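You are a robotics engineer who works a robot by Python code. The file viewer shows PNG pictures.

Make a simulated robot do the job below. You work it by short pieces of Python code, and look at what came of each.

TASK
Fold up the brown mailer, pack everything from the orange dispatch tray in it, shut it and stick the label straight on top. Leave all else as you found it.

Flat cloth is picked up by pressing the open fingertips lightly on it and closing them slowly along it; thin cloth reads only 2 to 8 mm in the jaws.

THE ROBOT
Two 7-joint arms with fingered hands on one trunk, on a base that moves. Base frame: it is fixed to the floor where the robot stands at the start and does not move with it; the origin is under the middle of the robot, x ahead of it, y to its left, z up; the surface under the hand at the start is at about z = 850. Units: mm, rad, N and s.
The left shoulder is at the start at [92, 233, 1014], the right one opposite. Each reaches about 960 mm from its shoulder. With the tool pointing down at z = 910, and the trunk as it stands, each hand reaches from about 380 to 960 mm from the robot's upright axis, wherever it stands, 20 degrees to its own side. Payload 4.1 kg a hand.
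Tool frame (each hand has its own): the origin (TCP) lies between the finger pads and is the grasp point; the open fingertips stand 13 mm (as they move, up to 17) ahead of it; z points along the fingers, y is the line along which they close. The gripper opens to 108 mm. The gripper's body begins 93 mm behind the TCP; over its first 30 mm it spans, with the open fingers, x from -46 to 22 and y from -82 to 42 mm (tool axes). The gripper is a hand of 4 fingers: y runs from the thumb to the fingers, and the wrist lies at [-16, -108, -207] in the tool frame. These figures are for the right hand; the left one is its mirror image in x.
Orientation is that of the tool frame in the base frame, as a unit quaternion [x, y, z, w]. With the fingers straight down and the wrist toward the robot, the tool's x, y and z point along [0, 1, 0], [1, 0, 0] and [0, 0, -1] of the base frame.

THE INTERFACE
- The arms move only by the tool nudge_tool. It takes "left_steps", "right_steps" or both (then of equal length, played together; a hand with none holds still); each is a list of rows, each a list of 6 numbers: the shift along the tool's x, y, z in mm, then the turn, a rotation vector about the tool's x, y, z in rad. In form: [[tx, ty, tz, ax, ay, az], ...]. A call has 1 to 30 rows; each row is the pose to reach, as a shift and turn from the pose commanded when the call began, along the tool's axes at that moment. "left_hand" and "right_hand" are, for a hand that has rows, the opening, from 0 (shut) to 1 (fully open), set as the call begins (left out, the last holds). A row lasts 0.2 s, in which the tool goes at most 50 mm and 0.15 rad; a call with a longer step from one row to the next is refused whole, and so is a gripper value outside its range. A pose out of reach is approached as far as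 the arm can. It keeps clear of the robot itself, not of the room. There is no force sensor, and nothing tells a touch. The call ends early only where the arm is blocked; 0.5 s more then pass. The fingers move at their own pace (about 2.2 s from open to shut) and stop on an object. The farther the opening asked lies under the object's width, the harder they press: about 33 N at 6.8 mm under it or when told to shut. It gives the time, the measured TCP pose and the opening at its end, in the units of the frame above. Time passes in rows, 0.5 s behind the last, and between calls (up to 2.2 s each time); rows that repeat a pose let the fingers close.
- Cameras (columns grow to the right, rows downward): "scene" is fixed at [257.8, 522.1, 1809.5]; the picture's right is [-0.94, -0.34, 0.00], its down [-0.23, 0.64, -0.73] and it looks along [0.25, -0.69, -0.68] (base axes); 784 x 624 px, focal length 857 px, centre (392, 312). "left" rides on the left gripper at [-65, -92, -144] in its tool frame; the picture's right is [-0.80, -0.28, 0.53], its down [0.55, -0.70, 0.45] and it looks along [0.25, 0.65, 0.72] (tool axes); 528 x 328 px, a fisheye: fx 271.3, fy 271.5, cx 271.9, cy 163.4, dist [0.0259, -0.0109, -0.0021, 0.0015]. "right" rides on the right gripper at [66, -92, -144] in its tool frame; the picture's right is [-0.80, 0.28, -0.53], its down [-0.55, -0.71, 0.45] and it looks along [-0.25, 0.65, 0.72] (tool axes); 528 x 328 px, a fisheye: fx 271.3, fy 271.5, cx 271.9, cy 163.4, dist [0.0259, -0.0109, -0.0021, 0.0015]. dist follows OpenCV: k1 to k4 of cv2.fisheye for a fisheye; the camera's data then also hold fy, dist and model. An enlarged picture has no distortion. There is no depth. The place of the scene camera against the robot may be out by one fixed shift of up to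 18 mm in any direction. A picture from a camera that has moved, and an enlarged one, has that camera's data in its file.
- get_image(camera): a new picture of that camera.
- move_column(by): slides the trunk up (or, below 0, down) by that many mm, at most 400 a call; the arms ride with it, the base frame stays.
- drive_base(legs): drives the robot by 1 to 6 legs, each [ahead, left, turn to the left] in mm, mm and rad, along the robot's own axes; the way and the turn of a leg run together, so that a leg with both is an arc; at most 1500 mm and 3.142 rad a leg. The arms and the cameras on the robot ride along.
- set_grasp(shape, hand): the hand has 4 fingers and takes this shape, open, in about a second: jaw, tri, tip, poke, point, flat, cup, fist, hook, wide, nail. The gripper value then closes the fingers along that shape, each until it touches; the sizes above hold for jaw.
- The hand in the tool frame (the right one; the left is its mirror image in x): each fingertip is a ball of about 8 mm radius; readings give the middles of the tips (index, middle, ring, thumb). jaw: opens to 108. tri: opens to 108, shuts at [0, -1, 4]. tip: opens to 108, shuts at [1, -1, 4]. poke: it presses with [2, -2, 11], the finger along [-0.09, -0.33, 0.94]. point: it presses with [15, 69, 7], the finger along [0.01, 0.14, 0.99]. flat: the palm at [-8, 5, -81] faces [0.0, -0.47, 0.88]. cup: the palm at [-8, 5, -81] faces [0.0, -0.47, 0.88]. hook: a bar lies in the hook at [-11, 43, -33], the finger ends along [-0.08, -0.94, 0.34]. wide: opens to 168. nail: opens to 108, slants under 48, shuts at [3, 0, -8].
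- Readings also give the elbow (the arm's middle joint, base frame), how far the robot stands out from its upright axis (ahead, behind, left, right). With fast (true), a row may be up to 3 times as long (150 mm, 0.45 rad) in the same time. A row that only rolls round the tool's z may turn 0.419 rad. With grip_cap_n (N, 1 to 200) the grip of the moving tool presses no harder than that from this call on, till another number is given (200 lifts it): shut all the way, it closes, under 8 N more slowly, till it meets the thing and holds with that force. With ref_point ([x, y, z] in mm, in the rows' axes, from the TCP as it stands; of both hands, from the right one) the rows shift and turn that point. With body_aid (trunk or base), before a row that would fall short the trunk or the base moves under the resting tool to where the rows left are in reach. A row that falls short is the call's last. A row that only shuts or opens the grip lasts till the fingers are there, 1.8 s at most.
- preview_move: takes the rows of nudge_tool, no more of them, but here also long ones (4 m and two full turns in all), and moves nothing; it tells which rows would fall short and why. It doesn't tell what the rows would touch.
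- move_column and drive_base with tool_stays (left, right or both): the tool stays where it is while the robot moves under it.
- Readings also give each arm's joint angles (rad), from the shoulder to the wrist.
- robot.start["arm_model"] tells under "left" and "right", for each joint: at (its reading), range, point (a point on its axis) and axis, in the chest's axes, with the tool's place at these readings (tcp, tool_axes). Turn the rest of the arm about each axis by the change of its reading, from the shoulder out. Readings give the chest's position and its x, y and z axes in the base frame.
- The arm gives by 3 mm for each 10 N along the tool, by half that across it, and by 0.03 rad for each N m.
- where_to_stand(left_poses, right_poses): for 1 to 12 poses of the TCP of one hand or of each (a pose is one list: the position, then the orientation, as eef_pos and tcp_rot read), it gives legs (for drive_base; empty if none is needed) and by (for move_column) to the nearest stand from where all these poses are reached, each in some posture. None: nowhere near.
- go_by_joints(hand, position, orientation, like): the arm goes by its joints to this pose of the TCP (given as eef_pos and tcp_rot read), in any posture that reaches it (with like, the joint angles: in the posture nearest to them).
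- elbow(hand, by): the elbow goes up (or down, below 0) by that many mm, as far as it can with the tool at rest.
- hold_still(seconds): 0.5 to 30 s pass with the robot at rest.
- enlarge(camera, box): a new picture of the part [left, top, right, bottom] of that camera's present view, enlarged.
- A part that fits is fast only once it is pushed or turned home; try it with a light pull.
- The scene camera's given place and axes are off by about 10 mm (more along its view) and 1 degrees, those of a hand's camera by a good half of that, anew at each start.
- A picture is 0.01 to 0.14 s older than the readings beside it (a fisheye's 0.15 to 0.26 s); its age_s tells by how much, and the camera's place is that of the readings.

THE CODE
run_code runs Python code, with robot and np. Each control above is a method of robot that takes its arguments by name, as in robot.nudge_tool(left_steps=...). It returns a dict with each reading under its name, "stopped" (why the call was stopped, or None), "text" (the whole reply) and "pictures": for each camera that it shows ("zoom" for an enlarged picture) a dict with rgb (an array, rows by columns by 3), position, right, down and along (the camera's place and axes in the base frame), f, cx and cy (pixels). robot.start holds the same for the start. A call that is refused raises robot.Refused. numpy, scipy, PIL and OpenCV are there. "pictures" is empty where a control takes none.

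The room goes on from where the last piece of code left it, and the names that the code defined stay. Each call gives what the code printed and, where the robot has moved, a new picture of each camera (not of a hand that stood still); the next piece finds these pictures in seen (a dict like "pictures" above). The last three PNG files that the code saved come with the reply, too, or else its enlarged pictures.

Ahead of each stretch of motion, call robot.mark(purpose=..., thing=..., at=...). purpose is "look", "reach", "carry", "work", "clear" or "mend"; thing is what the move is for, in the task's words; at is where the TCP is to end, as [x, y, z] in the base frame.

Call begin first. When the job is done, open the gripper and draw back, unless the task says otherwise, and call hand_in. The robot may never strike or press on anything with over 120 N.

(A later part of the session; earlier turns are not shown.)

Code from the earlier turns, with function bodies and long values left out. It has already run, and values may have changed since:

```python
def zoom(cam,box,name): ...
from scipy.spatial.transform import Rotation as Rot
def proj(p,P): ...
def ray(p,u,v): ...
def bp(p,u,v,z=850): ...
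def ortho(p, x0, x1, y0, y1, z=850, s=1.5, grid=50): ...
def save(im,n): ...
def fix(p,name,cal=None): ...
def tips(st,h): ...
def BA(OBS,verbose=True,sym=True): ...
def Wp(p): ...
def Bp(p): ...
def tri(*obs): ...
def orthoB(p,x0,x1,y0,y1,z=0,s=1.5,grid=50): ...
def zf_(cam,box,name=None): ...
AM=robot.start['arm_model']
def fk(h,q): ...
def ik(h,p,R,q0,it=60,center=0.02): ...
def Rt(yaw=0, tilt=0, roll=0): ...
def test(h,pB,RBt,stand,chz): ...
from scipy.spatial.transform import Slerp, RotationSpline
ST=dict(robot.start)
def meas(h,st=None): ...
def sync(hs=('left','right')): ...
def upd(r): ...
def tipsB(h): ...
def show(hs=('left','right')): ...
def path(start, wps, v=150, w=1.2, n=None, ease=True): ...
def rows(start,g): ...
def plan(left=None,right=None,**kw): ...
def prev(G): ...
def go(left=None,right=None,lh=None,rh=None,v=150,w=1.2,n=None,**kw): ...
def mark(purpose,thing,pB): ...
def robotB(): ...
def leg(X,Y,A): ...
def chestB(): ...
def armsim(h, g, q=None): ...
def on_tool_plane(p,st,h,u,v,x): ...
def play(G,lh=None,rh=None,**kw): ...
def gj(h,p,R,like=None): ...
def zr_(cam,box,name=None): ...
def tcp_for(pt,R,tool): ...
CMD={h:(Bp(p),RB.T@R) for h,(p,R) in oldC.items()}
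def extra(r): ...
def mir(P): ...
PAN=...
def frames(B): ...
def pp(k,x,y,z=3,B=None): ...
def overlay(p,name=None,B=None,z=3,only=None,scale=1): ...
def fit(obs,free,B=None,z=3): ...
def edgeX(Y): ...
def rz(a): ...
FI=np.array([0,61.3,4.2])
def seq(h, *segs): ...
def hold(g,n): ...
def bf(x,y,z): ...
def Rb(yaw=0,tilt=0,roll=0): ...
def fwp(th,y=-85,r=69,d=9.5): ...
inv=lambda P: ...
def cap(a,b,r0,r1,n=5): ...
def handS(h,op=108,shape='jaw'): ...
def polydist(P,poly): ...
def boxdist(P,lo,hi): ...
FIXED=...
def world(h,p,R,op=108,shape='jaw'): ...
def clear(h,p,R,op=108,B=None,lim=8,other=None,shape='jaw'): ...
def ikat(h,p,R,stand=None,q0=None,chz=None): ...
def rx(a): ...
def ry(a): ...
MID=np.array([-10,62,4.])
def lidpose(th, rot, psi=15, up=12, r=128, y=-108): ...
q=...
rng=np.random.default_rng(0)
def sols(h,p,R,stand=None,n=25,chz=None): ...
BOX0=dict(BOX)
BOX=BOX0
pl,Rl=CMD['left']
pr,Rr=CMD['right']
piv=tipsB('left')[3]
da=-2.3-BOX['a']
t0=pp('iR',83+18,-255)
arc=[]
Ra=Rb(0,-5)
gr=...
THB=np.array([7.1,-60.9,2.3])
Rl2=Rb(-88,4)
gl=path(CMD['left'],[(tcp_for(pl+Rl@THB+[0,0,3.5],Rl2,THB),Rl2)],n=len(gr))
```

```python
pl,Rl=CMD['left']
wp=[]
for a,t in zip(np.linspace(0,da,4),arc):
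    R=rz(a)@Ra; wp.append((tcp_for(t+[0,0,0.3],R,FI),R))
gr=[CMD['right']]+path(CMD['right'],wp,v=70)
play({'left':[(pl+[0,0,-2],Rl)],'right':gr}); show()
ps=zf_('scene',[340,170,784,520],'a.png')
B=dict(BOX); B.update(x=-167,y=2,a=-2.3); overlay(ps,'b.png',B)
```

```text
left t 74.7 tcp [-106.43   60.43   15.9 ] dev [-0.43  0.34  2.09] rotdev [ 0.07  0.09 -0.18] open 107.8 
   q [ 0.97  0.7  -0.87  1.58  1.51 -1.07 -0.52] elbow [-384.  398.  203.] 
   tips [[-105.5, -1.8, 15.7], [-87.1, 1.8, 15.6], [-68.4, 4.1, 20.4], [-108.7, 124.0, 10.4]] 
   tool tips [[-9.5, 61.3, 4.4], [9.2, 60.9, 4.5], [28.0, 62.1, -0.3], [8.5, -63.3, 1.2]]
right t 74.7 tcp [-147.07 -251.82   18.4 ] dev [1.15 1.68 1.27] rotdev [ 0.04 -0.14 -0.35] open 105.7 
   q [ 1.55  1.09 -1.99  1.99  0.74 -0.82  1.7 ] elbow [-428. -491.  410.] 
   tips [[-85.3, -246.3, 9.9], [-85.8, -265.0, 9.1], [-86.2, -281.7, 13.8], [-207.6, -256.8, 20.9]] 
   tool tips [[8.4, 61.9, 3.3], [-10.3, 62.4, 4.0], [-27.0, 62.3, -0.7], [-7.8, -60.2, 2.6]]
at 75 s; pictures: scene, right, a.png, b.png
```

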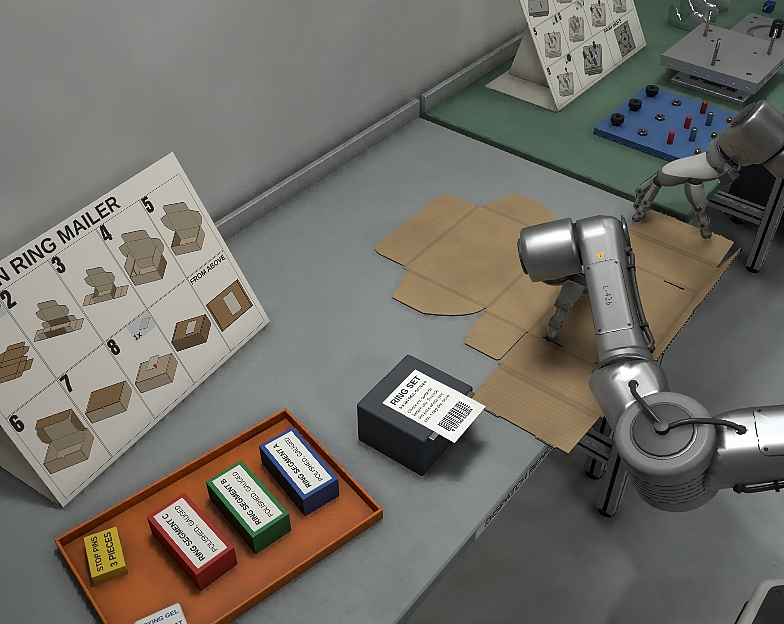

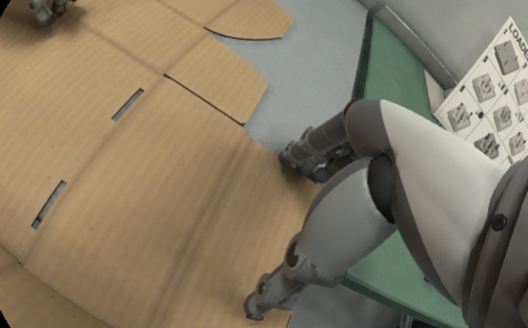

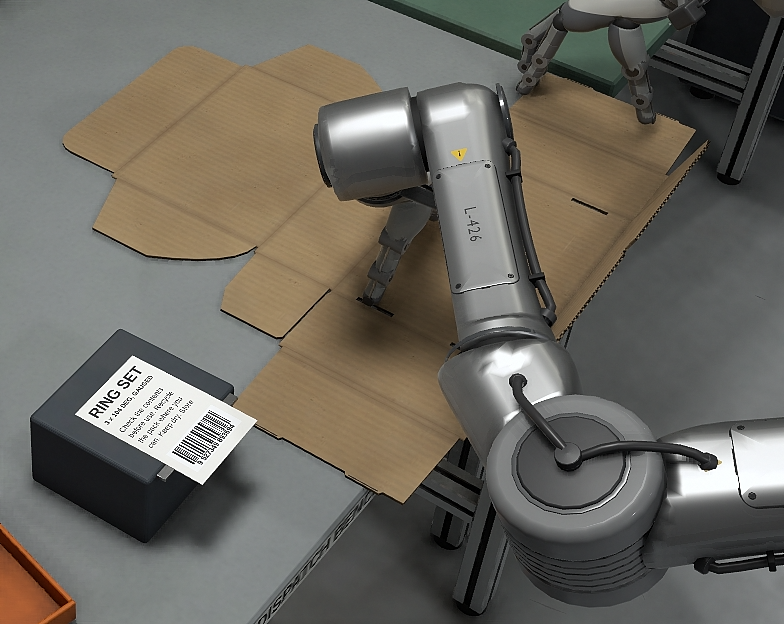

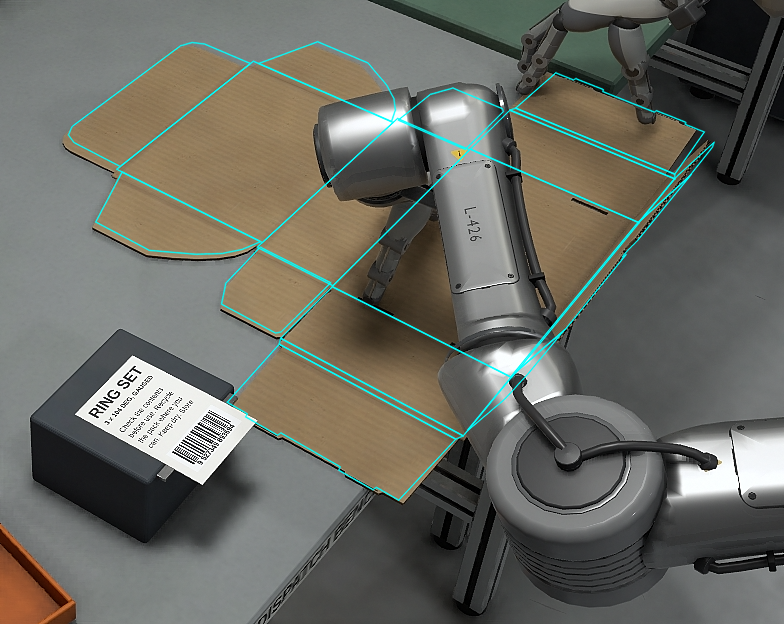

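```python
BOX.update(x=-164,y=5,a=-1.5)
BOX=fit([(ps,'dL',(307.4,191.5),(93,227)),(ps,'dL',(244.4,191.5),(147,257)),(ps,'dR',(307.4,-191.5),(308,44)),(ps,'iR',(-81,-300.3),(695,130)),(ps,'eBL',(152,208),(221,308)),(ps,'iL',(-81,300.3),(403,502))],['x','y','a'])
FUL=-219.5
def tipped(ph,B=None,**kw):
    B=dict(B or BOX); L=B['x']-(FUL+0.036*B['y']); a=np.radians(ph)
    B.update(x=B['x']-L*(1-np.cos(a)),z=L*np.sin(a),pitch=-ph,**kw); return B
IDXL=np.array([-9.5,61.3,4.4]); THL=np.array([7.1,-60.9,2.3])
def leftline(x,y,lean,B=None,dz=0):
    # left index and thumb tips on a line across the floor panel at x; lean: toward the robot, relative to the panel
    Rp,t=frames(B or BOX)['base']
    d=IDXL-THL; d/=np.linalg.norm(d); R0_=Rt(-90,0); v=R0_@d; ax=np.cross(v,[0,-1,0]); R1=Rot.from_rotvec(ax/np.linalg.norm(ax)*np.arccos(-v[1])).as_matrix()@R0_
    R=Rp@ry(-lean)@R1; m=Rp@np.array([x,y,11.])+t+[0,0,dz]
    return m-R@(IDXL+THL)/2,R
for ph in(0,10,22):
    B=tipped(ph,bw=-ph*0.8,lid=-ph*0.2); p,R=leftline(-79,50,9,B); print(ph,p.round(1),clear('left',p,R,B=B,lim=4),ikat('left',p,R,(-735,0)))
print(pp('lid',222,-110,0,B),pp('dR',222,-180,0,B),pp('tuck',418,0,0,B))
def palmup(m,rot,psi=22,up=10):
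    R=rz(BOX['a'])@ry(-rot)@rz(-psi)@rx(up)@np.array([[1,0,0],[0,0,1],[0,-1,0.]])
    return np.array(m,float)-R@MID,R
pre=palmup((8,-225,48),30,up=4); print(pre[0],clear('right',*pre,B=B,lim=10),clear('right',*pre,lim=10))
pr,Rr=CMD['right']; sh=np.array([-60,2,0])
Rm=Slerp([0,1],Rot.from_matrix([Rr,pre[1]]))([0.12,0.6]).as_matrix()
gr=path(CMD['right'],[(pr+[0,0,40],Rm[0]),((pr+pre[0]+sh)/2+[0,-20,60],Rm[1]),(pre[0]+sh+[0,0,8],pre[1])],v=200); print(len(gr))
for (p,R),o in list(zip(gr,armsim('right',gr)))[::2]: print(o[0],round(o[1]),o[3][3].round(),clear('right',p,R,lim=6))
prev({'right':gr})
```

```text
{'x': -165.5, 'y': 4.2, 'a': -1.0} res mm [1.4 1.4 1.  1.7 0.9 1.3]
0 [-242.9   56.1   14.5] ['indextip/base 0', 'indextip/fw 3', 'middletip/base 3', 'thumbtip/base 0', 'thumbtip/fw 3'] (array([ 0.75,  0.91, -1.01,  2.32,  0.97, -1.02, -0.02]), 0, 0.0, array([-400.,  485.,  179.]))
10 [-245.1   56.1   10. ] ['indextip/base 0', 'indextip/fw 3', 'middletip/base 3', 'thumbtip/base 0', 'thumbtip/fw 3'] (array([ 0.66,  0.9 , -1.05,  2.38,  0.69, -1.  ,  0.01]), 0, 0.0, array([-421.,  489.,  157.]))
22 [-246.6   56.1    4.2] ['indextip/base 0', 'indextip/fw 3', 'middletip/base 3', 'thumbtip/base 0', 'thumbtip/fw 3'] (array([ 0.55,  0.88, -1.1 ,  2.41,  0.34, -0.97, -0.01]), 0, 0.0, array([-452.,  490.,  125.]))
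[  43.3  -109.66   59.41] [  42.02 -179.65   59.41] [241.27  -3.26  59.41]
[ -17.66 -235.99  104.4 ] [] []
17
[ 1.5   1.12 -1.91  1.99  0.8  -0.83  1.64] 0 [-436. -500.  401.] ['indextip/iR 4', 'middletip/iR 4']
[ 1.45  1.2  -1.74  1.98  1.06 -0.77  1.57] 0 [-461. -523.  403.] []
[ 1.4   1.26 -1.61  1.93  1.34 -0.71  1.51] 0 [-478. -538.  399.] []
[ 1.34  1.28 -1.49  1.85  1.62 -0.66  1.44] 0 [-488. -547.  389.] []
[ 1.23  1.28 -1.36  1.77  1.87 -0.64  1.38] 0 [-495. -553.  369.] []
[ 1.09  1.26 -1.2   1.7   2.04 -0.61  1.39] 0 [-502. -558.  337.] []
[ 0.94  1.21 -1.03  1.66  2.14 -0.57  1.46] 0 [-509. -559.  298.] []
[ 0.8   1.14 -0.88  1.66  2.16 -0.5   1.58] 0 [-516. -555.  253.] []
[ 0.71  1.07 -0.79  1.67  2.11 -0.44  1.71] 0 [-522. -547.  218.] []
every row is in reach
right fingertips at the last pose, as now bent (base frame): [[307.0, -847.0, 914.0], [295.0, -836.0, 906.0], [281.0, -828.0, 897.0], [232.0, -826.0, 1011.0]]
at 75 s; pictures: scene
```

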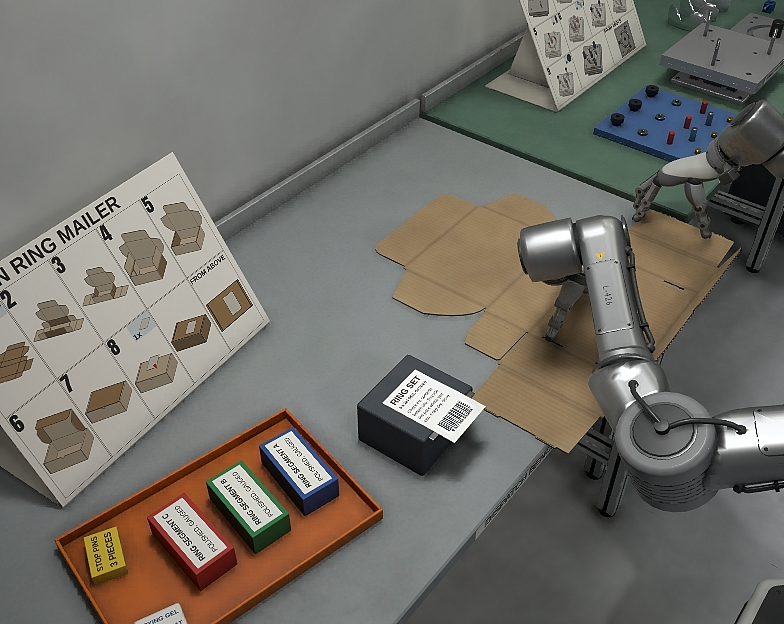

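```python
pl,Rl=CMD['left']
p0,R0l=leftline(-78,50,9)
mark('reach','brown mailer lid',pre[0])
gl=path(CMD['left'],[(pl+[-3,0,20],Rl),(p0+[14,0,24],R0l),(p0+[2,0,8],R0l)],n=len(gr))
play({'left':gl,'right':gr})
r=upd(robot.drive_base(legs=[leg(-740,0,np.radians(-2))],tool_stays='left')); print(extra(r),robotB()); sync(); show()
```

```text
[] [-737.69   -1.55   -0.03]
left t 80.7 tcp [-241.66   55.35   22.1 ] dev [0. 0. 0.] rotdev [0. 0. 0.] open 105.5 
   q [ 0.72  0.9  -0.93  2.34  1.01 -1.07 -0.05] elbow [-407.  482.  172.] 
   tips [[-243.6, -6.7, 18.8], [-225.3, -4.2, 21.6], [-207.5, -3.1, 29.2], [-241.3, 116.4, 18.9]] 
   tool tips [[-9.5, 61.3, 4.4], [9.2, 60.9, 4.5], [28.0, 62.1, -0.3], [6.8, -60.7, 1.7]]
right t 80.7 tcp [ -21.84 -237.63  111.4 ] dev [0. 0. 0.] rotdev [0. 0. 0.] open 104.2 
   q [ 0.89  1.15 -1.04  1.64  2.49 -0.35  1.44] elbow [-453. -558.  266.] 
   tips [[19.3, -234.7, 63.8], [4.0, -226.6, 54.6], [-10.8, -224.4, 45.7], [-58.8, -235.4, 159.6]] 
   tool tips [[9.3, 62.2, 3.6], [-10.3, 62.4, 4.0], [-27.0, 62.3, -0.7], [-7.8, -60.2, 2.6]]
at 81 s; pictures: scene, right, left
```

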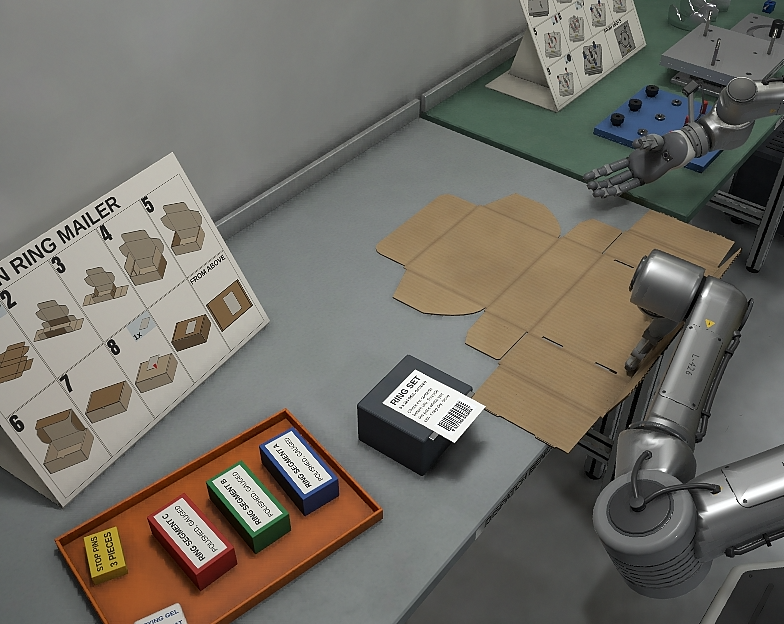

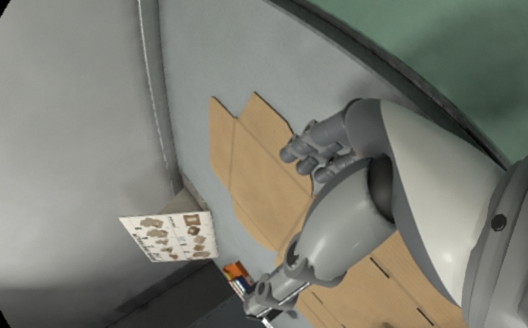

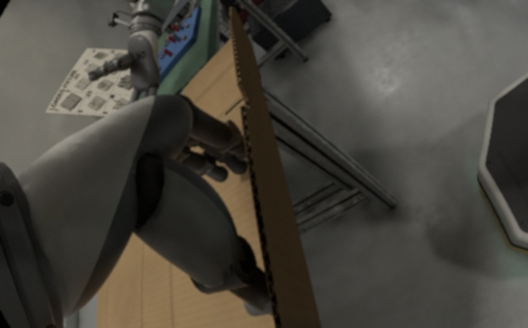

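```python
wp=[leftline(-78,50,9)]+[leftline(-78,50,9,tipped(ph),dz=-2) for ph in(6,14,22)]
mark('work','brown mailer',wp[-1][0])
go(left=wp,v=20,w=0.3); show(['left'])
ps=zf_('scene',[340,120,784,520],'a.png'); overlay(ps,'b.png',tipped(22,bw=-15,lid=-5))
```

```text
left t 82.9 tcp [-244.82   55.4     5.6 ] dev [ 0.84 -0.66  2.99] rotdev [ 0.43 -0.08 -0.25] open 105.8 
   q [ 0.49  0.84 -1.    2.43  0.39 -1.03 -0.1 ] elbow [-469.  482.  106.] 
   tips [[-244.6, -7.5, 2.8], [-229.5, -4.2, 11.1], [-215.9, -3.2, 24.9], [-242.0, 117.7, 2.8]] 
   tool tips [[-8.3, 62.3, 3.9], [9.2, 60.9, 4.5], [28.0, 62.1, -0.3], [7.9, -61.9, 2.4]]
at 83 s; pictures: scene, left, a.png, b.png
```

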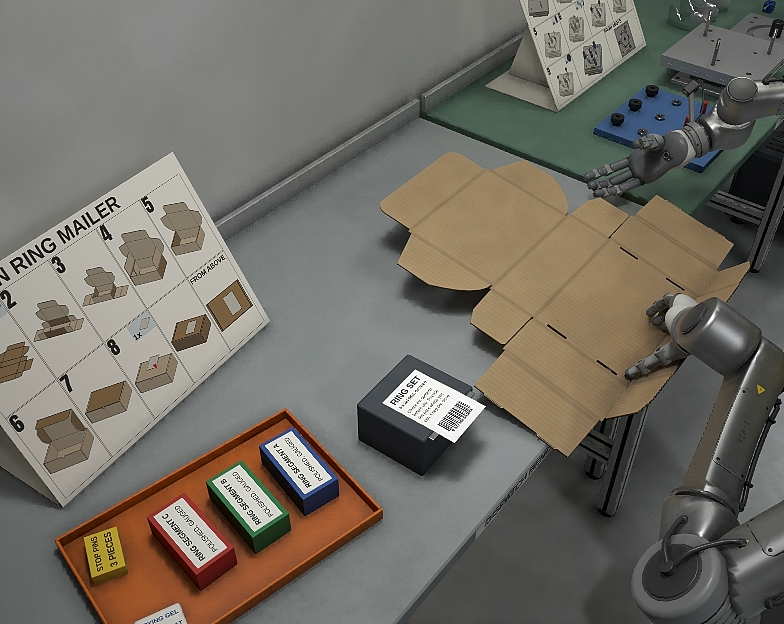

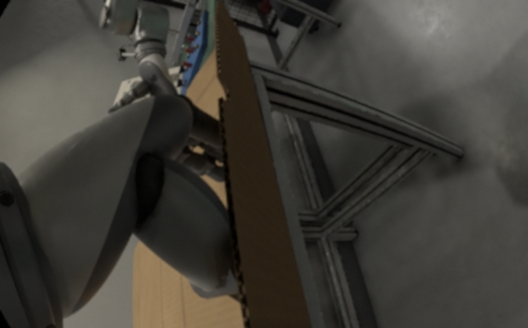

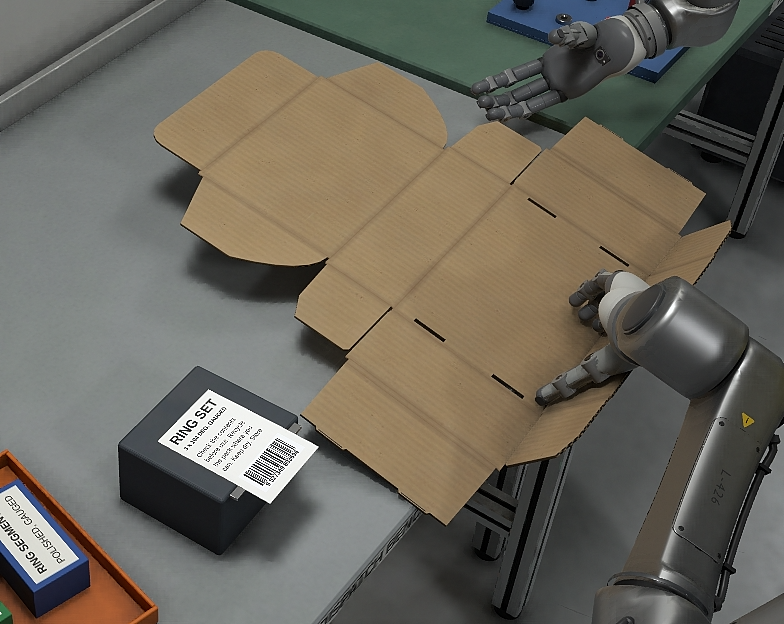

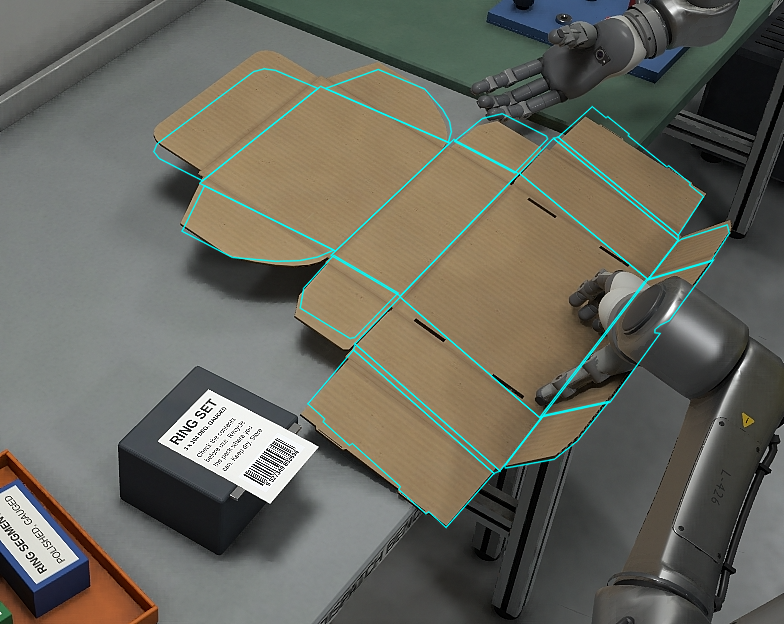

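```python
B=fit([(ps,'dL',(307.4,191.5),(181,223)),(ps,'dL',(244.4,191.5),(228,257)),(ps,'dR',(307.4,-191.5),(377,63)),(ps,'iR',(-81,-300.3),(706,194)),(ps,'iR',(81,-300.3),(585,117)),(ps,'eBL',(152,208),(295,317)),(ps,'iL',(-81,300.3),(446,525)),(ps,'iL',(81,300.3),(302,415)),(ps,'base',(88.3,127.4),(392,307)),(ps,'base',(88.3,-127.4),(512,184)),(ps,'lid',(340.7,117.5),(198,172)),(ps,'lid',(340.7,-117.5),(317,75)),(ps,'bw',(170,126),(325,263)),(ps,'tuck',(418,92),(158,124))],['x','y','a','z','pitch','bw','lid'],tipped(18,bw=-8,lid=-3))
overlay(ps,'a.png',B); BT=B
print(pp('lid',222,-110,0,B),pp('dR',222,-178,0,B),pp('dR',244,-191,0,B),pp('dR',195,-157,0,B),pp('eBR',165,-183,0,B),pp('eBR',152,-208,0,B))
for rot,up,psi,m in((20,6,18,(50,-108,42)),(12,6,15,(52,-108,42)),(12,10,15,(55,-108,44))):
    p,R=palmup(m,rot,psi,up); print(rot,up,clear('right',p,R,B=B,lim=8),ikat('right',p,R))
    p2=p-R[:,2]*[1,1,0]*55; print('    ',clear('right',p2,R,B=B,lim=8))
```

```text
{'x': -168.0, 'y': 4.8, 'a': -1.1, 'z': 13.8, 'pitch': -14.3, 'bw': -4.3, 'lid': 1.1} res mm [1.4 1.  0.7 0.7 0.5 0.6 1.3 1.6 0.6 0.7 0.  3.6 0.5 2. ]
[  46.89 -109.31   59.92] [  45.61 -177.29   59.92] [  66.94 -190.7    64.18] [  19.52 -155.8    54.7 ] [ -10.44 -181.24   48.98] [ -23.71 -206.     46.71]
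20 6 ['index/lid 7', 'index/dR -3', 'indextip/lid 7', 'indextip/dR 7', 'middle/dR 8', 'ring/eBR -1', 'palm/eBR -9'] (array([ 0.91,  0.8 , -0.87,  1.45,  1.9 , -0.58,  1.99]), 0, 0.0, array([-385., -464.,  200.]))
     ['index/dR 3', 'indextip/dR 4', 'middletip/dR 7']
12 6 ['index/dR -6', 'middle/dR 4', 'ring/eBR 5', 'palm/eBR 2'] (array([ 0.95,  0.74, -0.8 ,  1.32,  1.92, -0.81,  2.01]), 0, 0.0, array([-367., -443.,  203.]))
     ['index/dR 5', 'indextip/dR 7', 'middletip/dR 7']
12 10 ['index/dR -2', 'middle/dR 6', 'palm/eBR 4'] (array([ 0.89,  0.68, -0.66,  1.26,  1.91, -0.89,  1.93]), 0, 0.0, array([-372., -430.,  178.]))
     ['index/dR 4', 'indextip/dR 6', 'middletip/dR 6', 'ringtip/dR 7']
at 83 s; pictures: a.png
```

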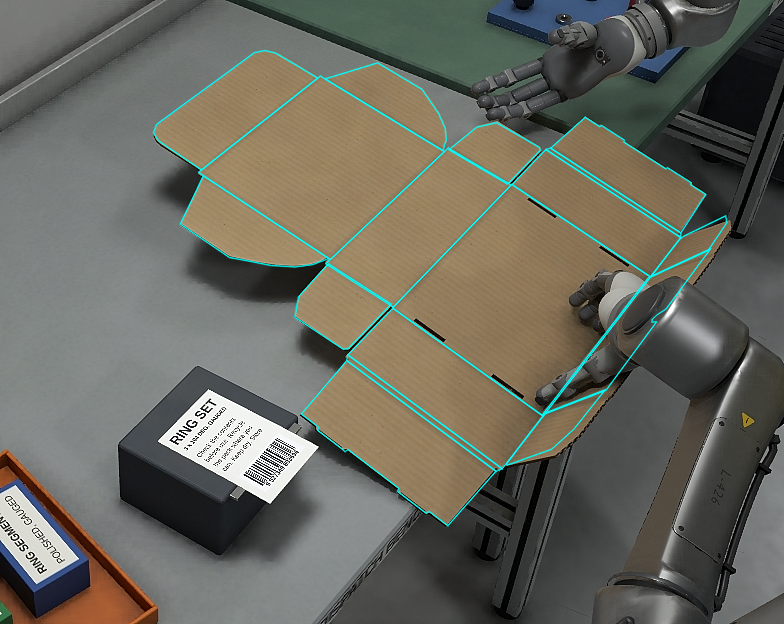

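```python
w1=palmup((36,-218,39),14,12,11); w2=palmup((46,-170,38),12,12,12); w3=palmup((58,-107,38),12,12,12)
gr=path(CMD['right'],[w1,w2,w3],v=90)
for (p,R),o in list(zip(gr,armsim('right',gr)))[::2]: print(o[0],round(o[1]),o[3][3].round(),clear('right',p,R,B=BT,lim=4))
mark('reach','brown mailer lid',w3[0])
play({'right':gr}); show(['right'])
```

```text
[ 0.84  1.09 -0.94  1.55  2.38 -0.47  1.52] 0 [-448. -543.  245.] []
[ 0.89  0.87 -0.74  1.17  2.27 -0.95  1.58] 0 [-399. -488.  213.] []
[ 0.9   0.77 -0.65  1.09  2.15 -1.06  1.65] 0 [-381. -458.  198.] []
[ 0.9   0.69 -0.6   1.12  2.04 -1.03  1.74] 0 [-372. -435.  183.] []
[ 0.9   0.62 -0.58  1.13  1.95 -1.01  1.79] 0 [-364. -413.  173.] []
right t 85.2 tcp [  49.94 -123.06   98.8 ] dev [-1.43  2.34  0.99] rotdev [-0.1  -0.29 -0.05] open 104.2 
   q [ 1.08  0.76 -1.01  1.13  2.4  -0.81  1.62] elbow [-345. -436.  240.] 
   tips [[75.2, -109.5, 42.7], [56.7, -104.6, 38.5], [40.0, -105.4, 34.0], [27.7, -130.7, 154.8]] 
   tool tips [[9.3, 62.2, 3.6], [-10.3, 62.4, 4.0], [-27.0, 62.3, -0.7], [-7.8, -60.2, 2.6]]
at 85 s; pictures: scene, right
```

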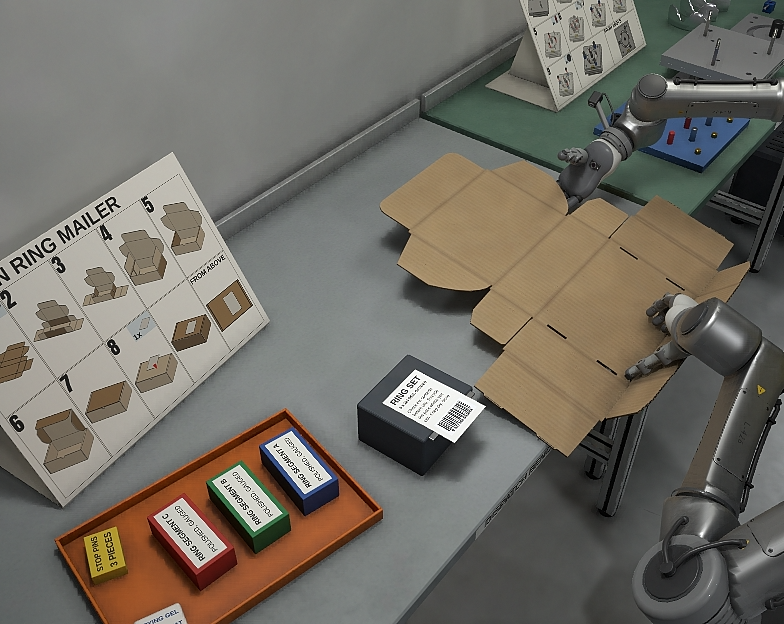

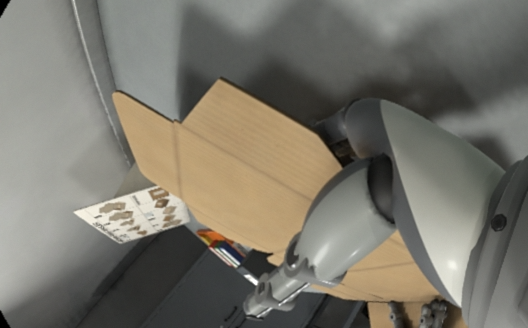

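```python
BOX.update(x=-165.8,y=4.5,a=-1.1)
pl,Rl=CMD['left']
hp,hR=leftline(8,28,35,dz=-7.5)
B1=tipped(10.5)
wp=[(pl+[2,0,9],Rl),leftline(-45,42,23,B1,dz=7),leftline(6,29,25,B1,dz=6),leftline(8,28,35,dz=2),(hp,hR)]
mark('work','brown mailer',hp)
go(left=wp,v=70); show()
def lidpose2(th,rot,r,psi=12,up=13,y=-108,B=None):
    R=rz(BOX['a'])@ry(-rot)@rz(-psi)@rx(up)@np.array([[1,0,0],[0,0,1],[0,-1,0.]])
    a=np.radians(th); u=rz(BOX['a'])@[np.cos(a),0,np.sin(a)]; n=rz(BOX['a'])@[-np.sin(a),0,np.cos(a)]
    T=np.array([[9,61,4],[-10,62,4],[-28,62,0.]])@R.T; d=(T@n).max()-T[1]@n
    return bf(88.3,y,1.5)+u*r-n*(9.5+d)-R@MID,R
LW=[(22,14,138,12,13),(40,26,132,10,14),(60,40,127,8,16),(80,53,123,6,18),(98,63,121,5,20),(114,72,120,4,22)]
for th,rot,r_,psi,up in LW:
    p,R=lidpose2(th,rot,r_,psi,up); B=dict(BOX,bw=th,lid=max(0,(th-40)/5))
    print(th,p.round(),clear('right',p,R,B=dict(B,lid=0),lim=3,other=world('left',*meas('left'))),clear('left',*meas('left'),B=B,lim=6)[4:])
gr=path(CMD['right'],[lidpose2(*w) for w in LW],v=80); print(len(gr))
for o in armsim('right',gr)[::3]: print(o[0],round(o[1]),o[3][3].round())
prev({'right':gr})
```

```text
left t 87.4 tcp [-157.54   31.95   13.1 ] dev [ 0.69 -0.82  6.2 ] rotdev [ 0.31 -0.53 -0.43] open 108.2 
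   q [ 0.62  0.77 -0.99  2.2   0.45 -0.93 -0.18] elbow [-419.  449.  116.] 
   tips [[-157.7, -27.5, 10.4], [-143.0, -27.7, 20.0], [-130.5, -26.7, 34.8], [-155.2, 95.3, 11.6]] 
   tool tips [[-8.2, 58.8, 3.8], [9.2, 60.9, 4.5], [28.0, 62.1, -0.3], [8.0, -62.9, 0.8]]
right t 87.4 tcp [  50.58 -124.43   96.5 ] dev [-0.79  0.97 -1.31] rotdev [ 0.37 -0.19  0.1 ] open 105.7 
   q [ 1.07  0.75 -1.    1.12  2.4  -0.81  1.62] elbow [-348. -433.  240.] 
   tips [[74.9, -110.3, 39.9], [57.2, -105.5, 36.4], [40.8, -105.6, 31.4], [28.4, -132.6, 152.5]] 
   tool tips [[8.4, 62.6, 3.3], [-10.3, 62.4, 4.0], [-26.9, 63.0, -0.2], [-7.8, -60.2, 2.6]]
22 [  44. -127.  102.] ['index/dR -5', 'middle/dR 0', 'middletip/lid 1', 'ring/dR 3', 'ringtip/lid -1'] ['cam/fw 5']
40 [   9. -127.  132.] ['index/dR -1', 'middletip/lid 3', 'ringtip/lid -1'] ['cam/fw 5']
60 [ -36. -128.  153.] ['ringtip/lid -1', 'ringtip/dR 3'] ['cam/fw 5']
80 [ -84. -129.  160.] ['ringtip/lid -1', 'ringtip/dR 2'] ['cam/fw 5']
98 [-125. -130.  157.] ['ringtip/lid -1', 'ringtip/dR 2'] ['cam/fw 5']
114 [-161. -131.  144.] ['ring/lid 3', 'ring/dR 3', 'ringtip/lid 0', 'ringtip/dR 2'] ['wrist/lid 1', 'wrist/dL 1', 'wrist/tuck 1', 'cam/fw 5']
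15
[ 1.02  0.74 -0.9   1.13  2.31 -0.84  1.64] 0 [-353. -434.  223.]
[ 0.85  0.77 -0.68  1.38  2.11 -0.8   1.59] 0 [-392. -462.  185.]
[ 0.69  0.75 -0.49  1.58  2.   -0.8   1.44] 0 [-430. -472.  143.]
[ 0.54  0.71 -0.33  1.72  1.94 -0.85  1.24] 0 [-469. -470.  102.]
[ 0.41  0.63 -0.2   1.82  1.93 -0.93  1.01] 0 [-507. -457.   64.]
every row is in reach
right fingertips at the last pose, as now bent (base frame): [[279.0, -708.0, 987.0], [274.0, -704.0, 970.0], [270.0, -705.0, 953.0], [156.0, -715.0, 1005.0]]
at 87 s; pictures: scene, left
```

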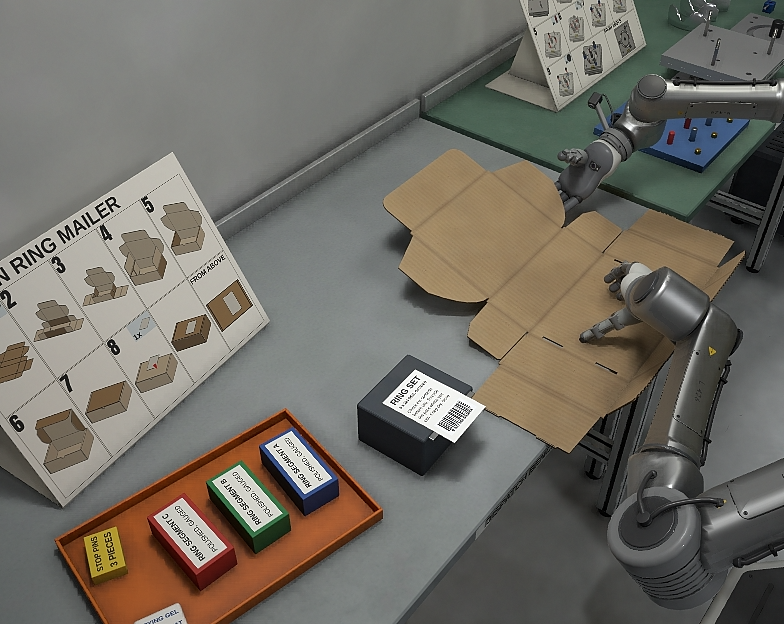

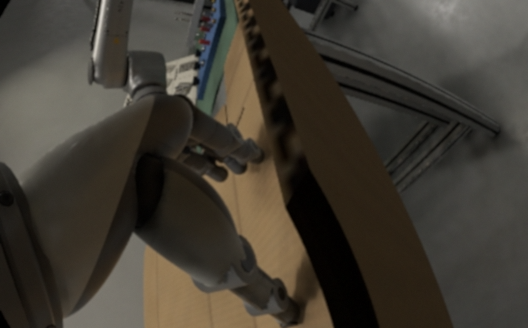

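```python
pl,Rl=CMD['left']
gr=path(CMD['right'],[lidpose2(*w) for w in LW[:5]],v=75)
mark('work','brown mailer back wall',gr[-1][0])
play({'left':[(pl+[0,0,-2],Rl)],'right':gr}); show()
ps=zf_('scene',[380,60,784,480],'a.png'); overlay(ps,'b.png',dict(BOX,bw=98,lid=8))
```

```text
left t 90.4 tcp [-160.16   31.96   11.1 ] dev [-1.93 -0.81  6.2 ] rotdev [ 0.93 -0.47 -0.1 ] open 104.7 
   q [ 0.63  0.76 -0.99  2.2   0.45 -0.94 -0.18] elbow [-419.  448.  113.] 
   tips [[-159.8, -29.6, 7.2], [-145.3, -27.6, 17.3], [-132.7, -26.7, 32.2], [-158.2, 94.4, 10.5]] 
   tool tips [[-8.6, 60.9, 4.4], [9.2, 60.9, 4.5], [28.0, 62.1, -0.3], [8.0, -62.0, 0.6]]
right t 90.4 tcp [-126.98 -128.9   156.6 ] dev [-1.58  1.14 -0.11] rotdev [ 0.18 -0.41 -0.27] open 105.5 
   q [ 0.62  0.94 -0.61  1.78  2.39 -0.6   0.8 ] elbow [-473. -527.  169.] 
   tips [[-71.7, -106.3, 142.1], [-79.8, -104.7, 125.1], [-87.2, -106.7, 107.0], [-182.9, -145.0, 173.9]] 
   tool tips [[9.3, 60.6, 4.3], [-9.5, 60.8, 3.9], [-28.7, 60.9, -0.3], [-7.8, -60.2, 2.6]]
at 91 s; pictures: scene, right, a.png, b.png
```

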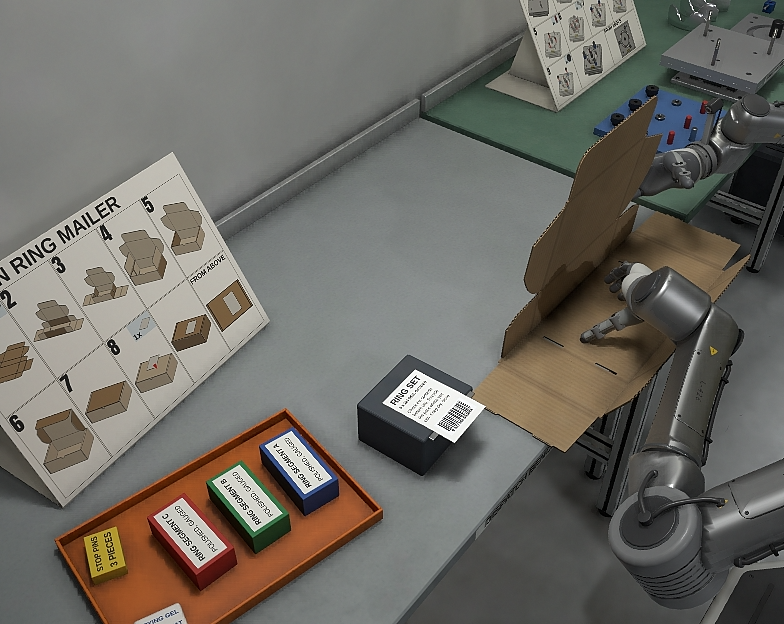

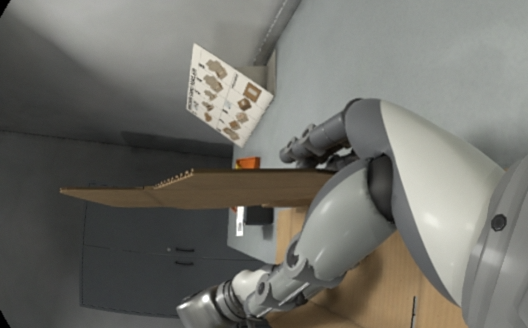

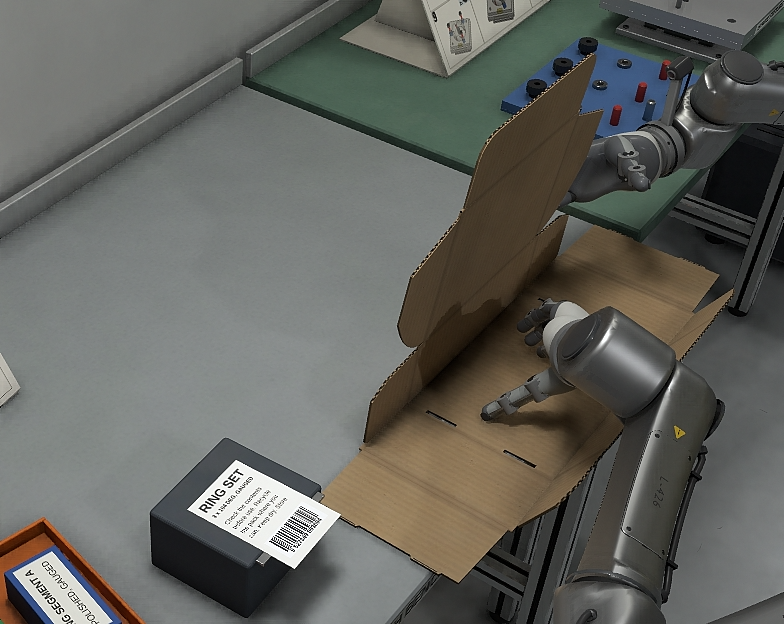

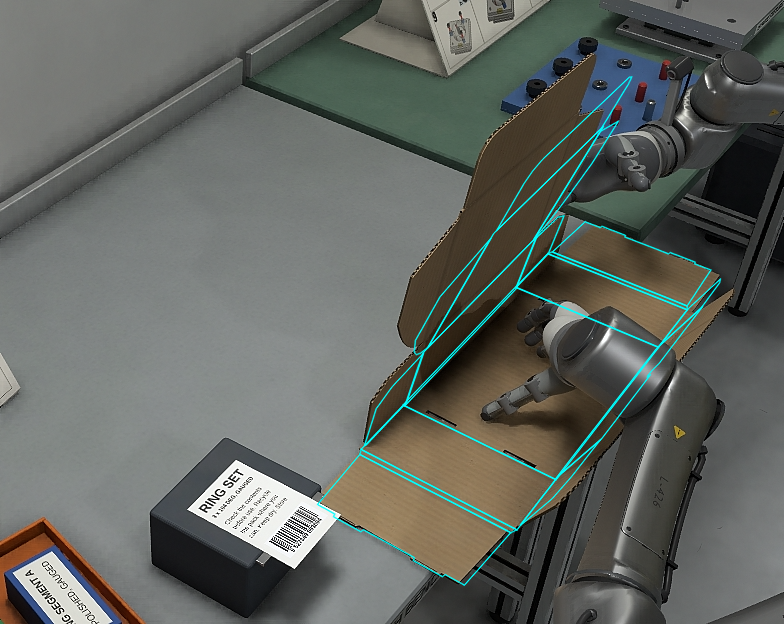

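```python
B=fit([(ps,'iR',(-81,-300.3),(719,275)),(ps,'iR',(81,-300.3),(594,225)),(ps,'iL',(-81,300.3),(457,582)),(ps,'oL',(88,210.5),(359,448)),(ps,'eBL',(152,208),(370,401)),(ps,'eBL',(95,208),(364,440)),(ps,'eBR',(152,-208),(567,216)),(ps,'dR',(307.4,-191.5),(603,111)),(ps,'dL',(307.4,191.5),(411,277)),(ps,'dL',(244.4,191.5),(398,325)),(ps,'lid',(340.7,117.5),(461,211)),(ps,'tuck',(418,92),(487,141)),(ps,'eFR',(-152,-208),(733,291)),(ps,'eFL',(-95,208),(507,531))],['x','y','a','bw','lid','fw'],dict(BOX,bw=92,lid=3))
overlay(ps,'a.png',B)
zf_('left',[100,0,528,328],'b.png')
```

```text
{'x': -168.2, 'y': 6.6, 'a': -3.0, 'bw': 94.4, 'lid': 1.5, 'fw': 58.1} res mm [ 0.7  0.5  3.2  2.4  2.9  4.3  1.7  1.5  2.3  3.6  2.4 10.4  0.5  8.4]
at 91 s; pictures: a.png, b.png
```

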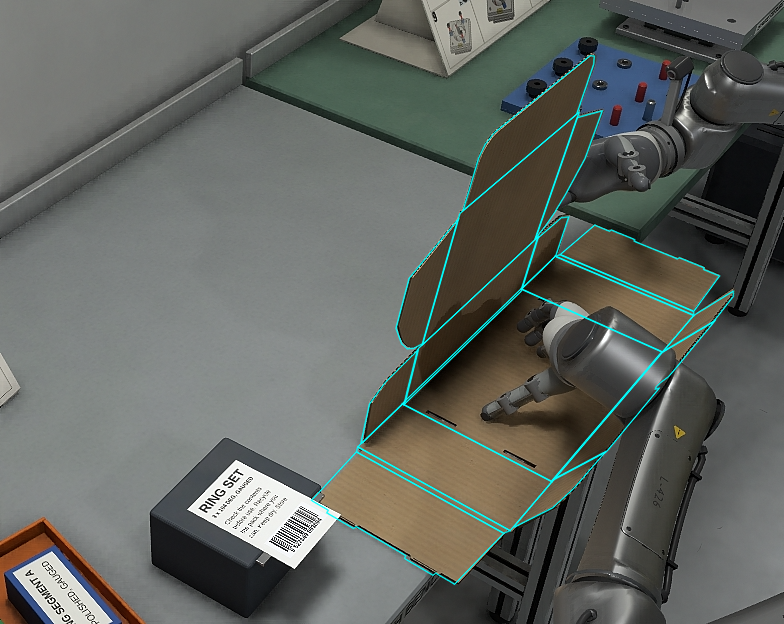

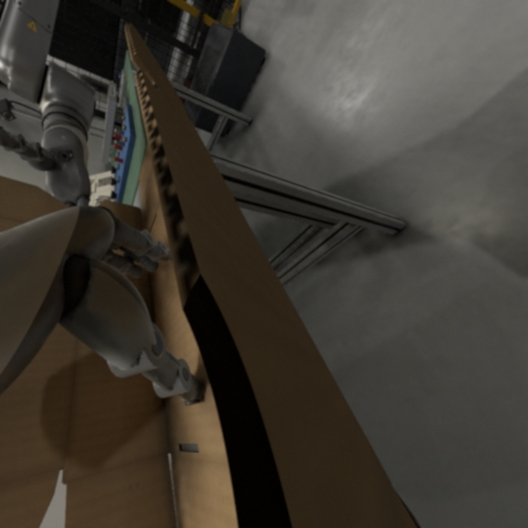

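```python
BOX.update(x=B['x'],y=B['y'],a=B['a'],fw=60,bw=94,lid=1.5)
for th in(115,120,125,130,135):
    print(th,clear('left',*meas('left'),B=dict(BOX,bw=th,lid=3),lim=25))
LW2=[(104,66,120,5,20),(114,72,119,4,22),(126,78,118,4,24)]
for w in LW2:
    p,R=lidpose2(*w); print(p.round(),clear('right',p,R,B=dict(BOX,bw=w[0],lid=0),lim=5,other=world('left',*meas('left'))))
gr=path(CMD['right'],[lidpose2(*w) for w in LW2],v=55); prev({'right':gr})
for o in armsim('right',gr)[::3]: print(o[0],round(o[1]),o[3][3].round())
```

```text
115 ['index/base 3', 'index/table 6', 'indextip/base -4', 'indextip/table -1', 'middle/base 15', 'middle/table 18', 'middletip/base 7', 'middletip/table 10', 'ring/bw 24', 'ringtip/base 21', 'ringtip/bw 24', 'ringtip/table 24', 'thumb/base 6', 'thumb/table 9', 'thumbtip/base -2', 'thumbtip/table 1', 'cam/fw 3', 'cam/eFL 8']
120 ['index/base 3', 'index/table 6', 'indextip/base -4', 'indextip/table -1', 'middle/base 15', 'middle/table 18', 'middletip/base 7', 'middletip/table 10', 'ring/bw 19', 'ring/lid 19', 'ringtip/base 21', 'ringtip/bw 20', 'ringtip/table 24', 'thumb/base 6', 'thumb/table 9', 'thumbtip/base -2', 'thumbtip/table 1', 'palm/lid 18', 'wrist/lid 11', 'wrist/dL 12', 'wrist/tuck 12', 'cam/fw 3', 'cam/eFL 8']
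125 ['index/base 3', 'index/table 6', 'indextip/base -4', 'indextip/table -1', 'middle/base 15', 'middle/table 18', 'middletip/base 7', 'middletip/table 10', 'ring/bw 12', 'ring/lid 10', 'ringtip/base 21', 'ringtip/bw 15', 'ringtip/table 24', 'thumb/base 6', 'thumb/table 9', 'thumbtip/base -2', 'thumbtip/table 1', 'palm/lid 5', 'palm/dL 25', 'flange/lid 5', 'flange/dL 5', 'flange/tuck 6', 'wrist/lid -10', 'wrist/dL -8', 'wrist/tuck -10', 'cam/fw 3', 'cam/eFL 8']
130 ['index/base 3', 'index/table 6', 'indextip/base -4', 'indextip/table -1', 'middle/base 15', 'middle/bw 24', 'middle/lid 19', 'middle/table 18', 'middletip/base 7', 'middletip/table 10', 'ring/bw 5', 'ring/lid -3', 'ringtip/base 21', 'ringtip/bw 10', 'ringtip/lid 23', 'ringtip/table 24', 'thumb/base 6', 'thumb/table 9', 'thumbtip/base -2', 'thumbtip/table 1', 'palm/lid -9', 'palm/dL 15', 'flange/lid -16', 'flange/dL -16', 'flange/tuck -15', 'wrist/lid -29', 'wrist/dL -26', 'wrist/tuck -31', 'cam/fw 3', 'cam/eFL 8']
135 ['index/base 3', 'index/table 6', 'indextip/base -4', 'indextip/table -1', 'middle/base 15', 'middle/bw 17', 'middle/lid 6', 'middle/table 18', 'middletip/base 7', 'middletip/bw 23', 'middletip/table 10', 'ring/bw -1', 'ring/lid -11', 'ringtip/base 21', 'ringtip/bw 5', 'ringtip/lid 19', 'ringtip/table 24', 'thumb/base 6', 'thumb/lid 12', 'thumb/table 9', 'thumbtip/base -2', 'thumbtip/table 1', 'palm/lid -24', 'palm/dL 11', 'palm/tuck 25', 'flange/lid -38', 'flange/dL -37', 'flange/tuck -35', 'wrist/lid -42', 'wrist/dL -37', 'wrist/tuck -45', 'cam/fw 3', 'cam/eFL 8']
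[-146. -129.  153.] ['ring/lid 3', 'ring/dR 3', 'ringtip/lid -1', 'ringtip/dR 2']
[-167. -129.  144.] ['ring/lid 3', 'ring/dR 3', 'ringtip/lid 0', 'ringtip/dR 2']
[-191. -130.  129.] ['ring/lid 3', 'ring/dR 3', 'ringtip/lid 0', 'ringtip/dR 2']
every row is in reach
right fingertips at the last pose, as now bent (base frame): [[250.0, -697.0, 979.0], [247.0, -695.0, 961.0], [244.0, -696.0, 943.0], [127.0, -705.0, 983.0]]
[ 0.57  0.9  -0.54  1.78  2.3  -0.64  0.85] 0 [-481. -519.  152.]
[ 0.4   0.8  -0.36  1.88  2.12 -0.73  0.82] 0 [-521. -502.   98.]
[ 0.31  0.67 -0.22  1.89  2.04 -0.88  0.71] 0 [-546. -472.   56.]
at 91 s; pictures: scene
```

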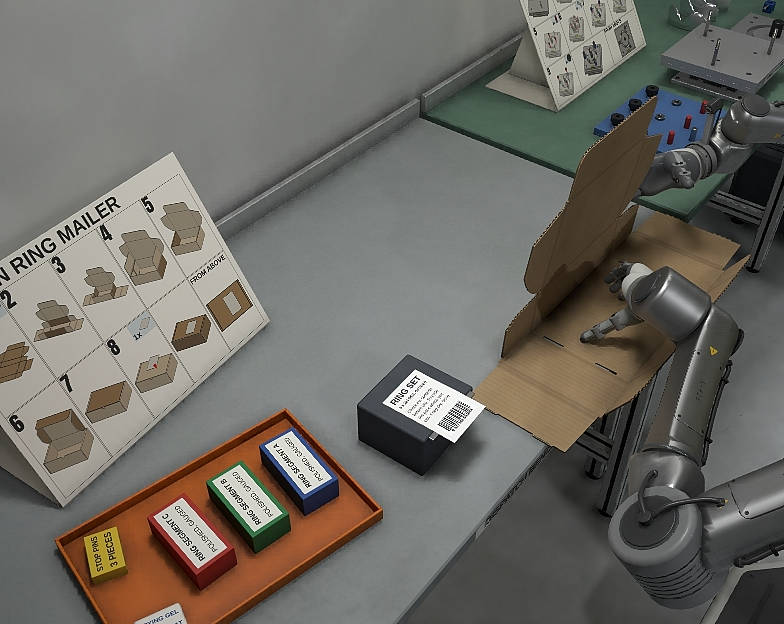

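```python
pl,Rl=CMD['left']
mark('work','brown mailer back wall',gr[-1][0])
play({'left':[(pl+[0,0,-2],Rl)],'right':gr}); show()
ps=zf_('scene',[380,60,784,480],'a.png'); overlay(ps,'b.png',dict(BOX,bw=122,lid=3))
```

```text
left t 92.4 tcp [-160.22   32.15   11.9 ] dev [-1.99 -0.62  9.  ] rotdev [ 1.09 -0.7  -0.06] open 108.1 
   q [ 0.63  0.76 -1.    2.2   0.45 -0.94 -0.18] elbow [-419.  448.  113.] 
   tips [[-161.0, -31.8, 8.4], [-145.3, -27.5, 18.0], [-132.8, -26.6, 32.9], [-158.3, 93.2, 10.5]] 
   tool tips [[-9.5, 63.3, 3.2], [9.2, 60.9, 4.5], [28.0, 62.1, -0.3], [7.3, -60.6, 1.5]]
right t 92.4 tcp [-193.2  -128.38  130.5 ] dev [-2.25  1.54  1.41] rotdev [ 0.13 -0.36 -0.32] open 105.5 
   q [ 0.41  0.89 -0.46  1.89  2.36 -0.66  0.49] elbow [-528. -525.  120.] 
   tips [[-136.9, -103.8, 130.8], [-140.3, -102.5, 112.3], [-140.8, -104.5, 94.3], [-251.1, -146.5, 132.6]] 
   tool tips [[9.3, 60.6, 4.3], [-9.5, 60.8, 3.9], [-27.1, 62.4, -0.4], [-7.8, -60.2, 2.6]]
at 92 s; pictures: scene, right, a.png, b.png
```

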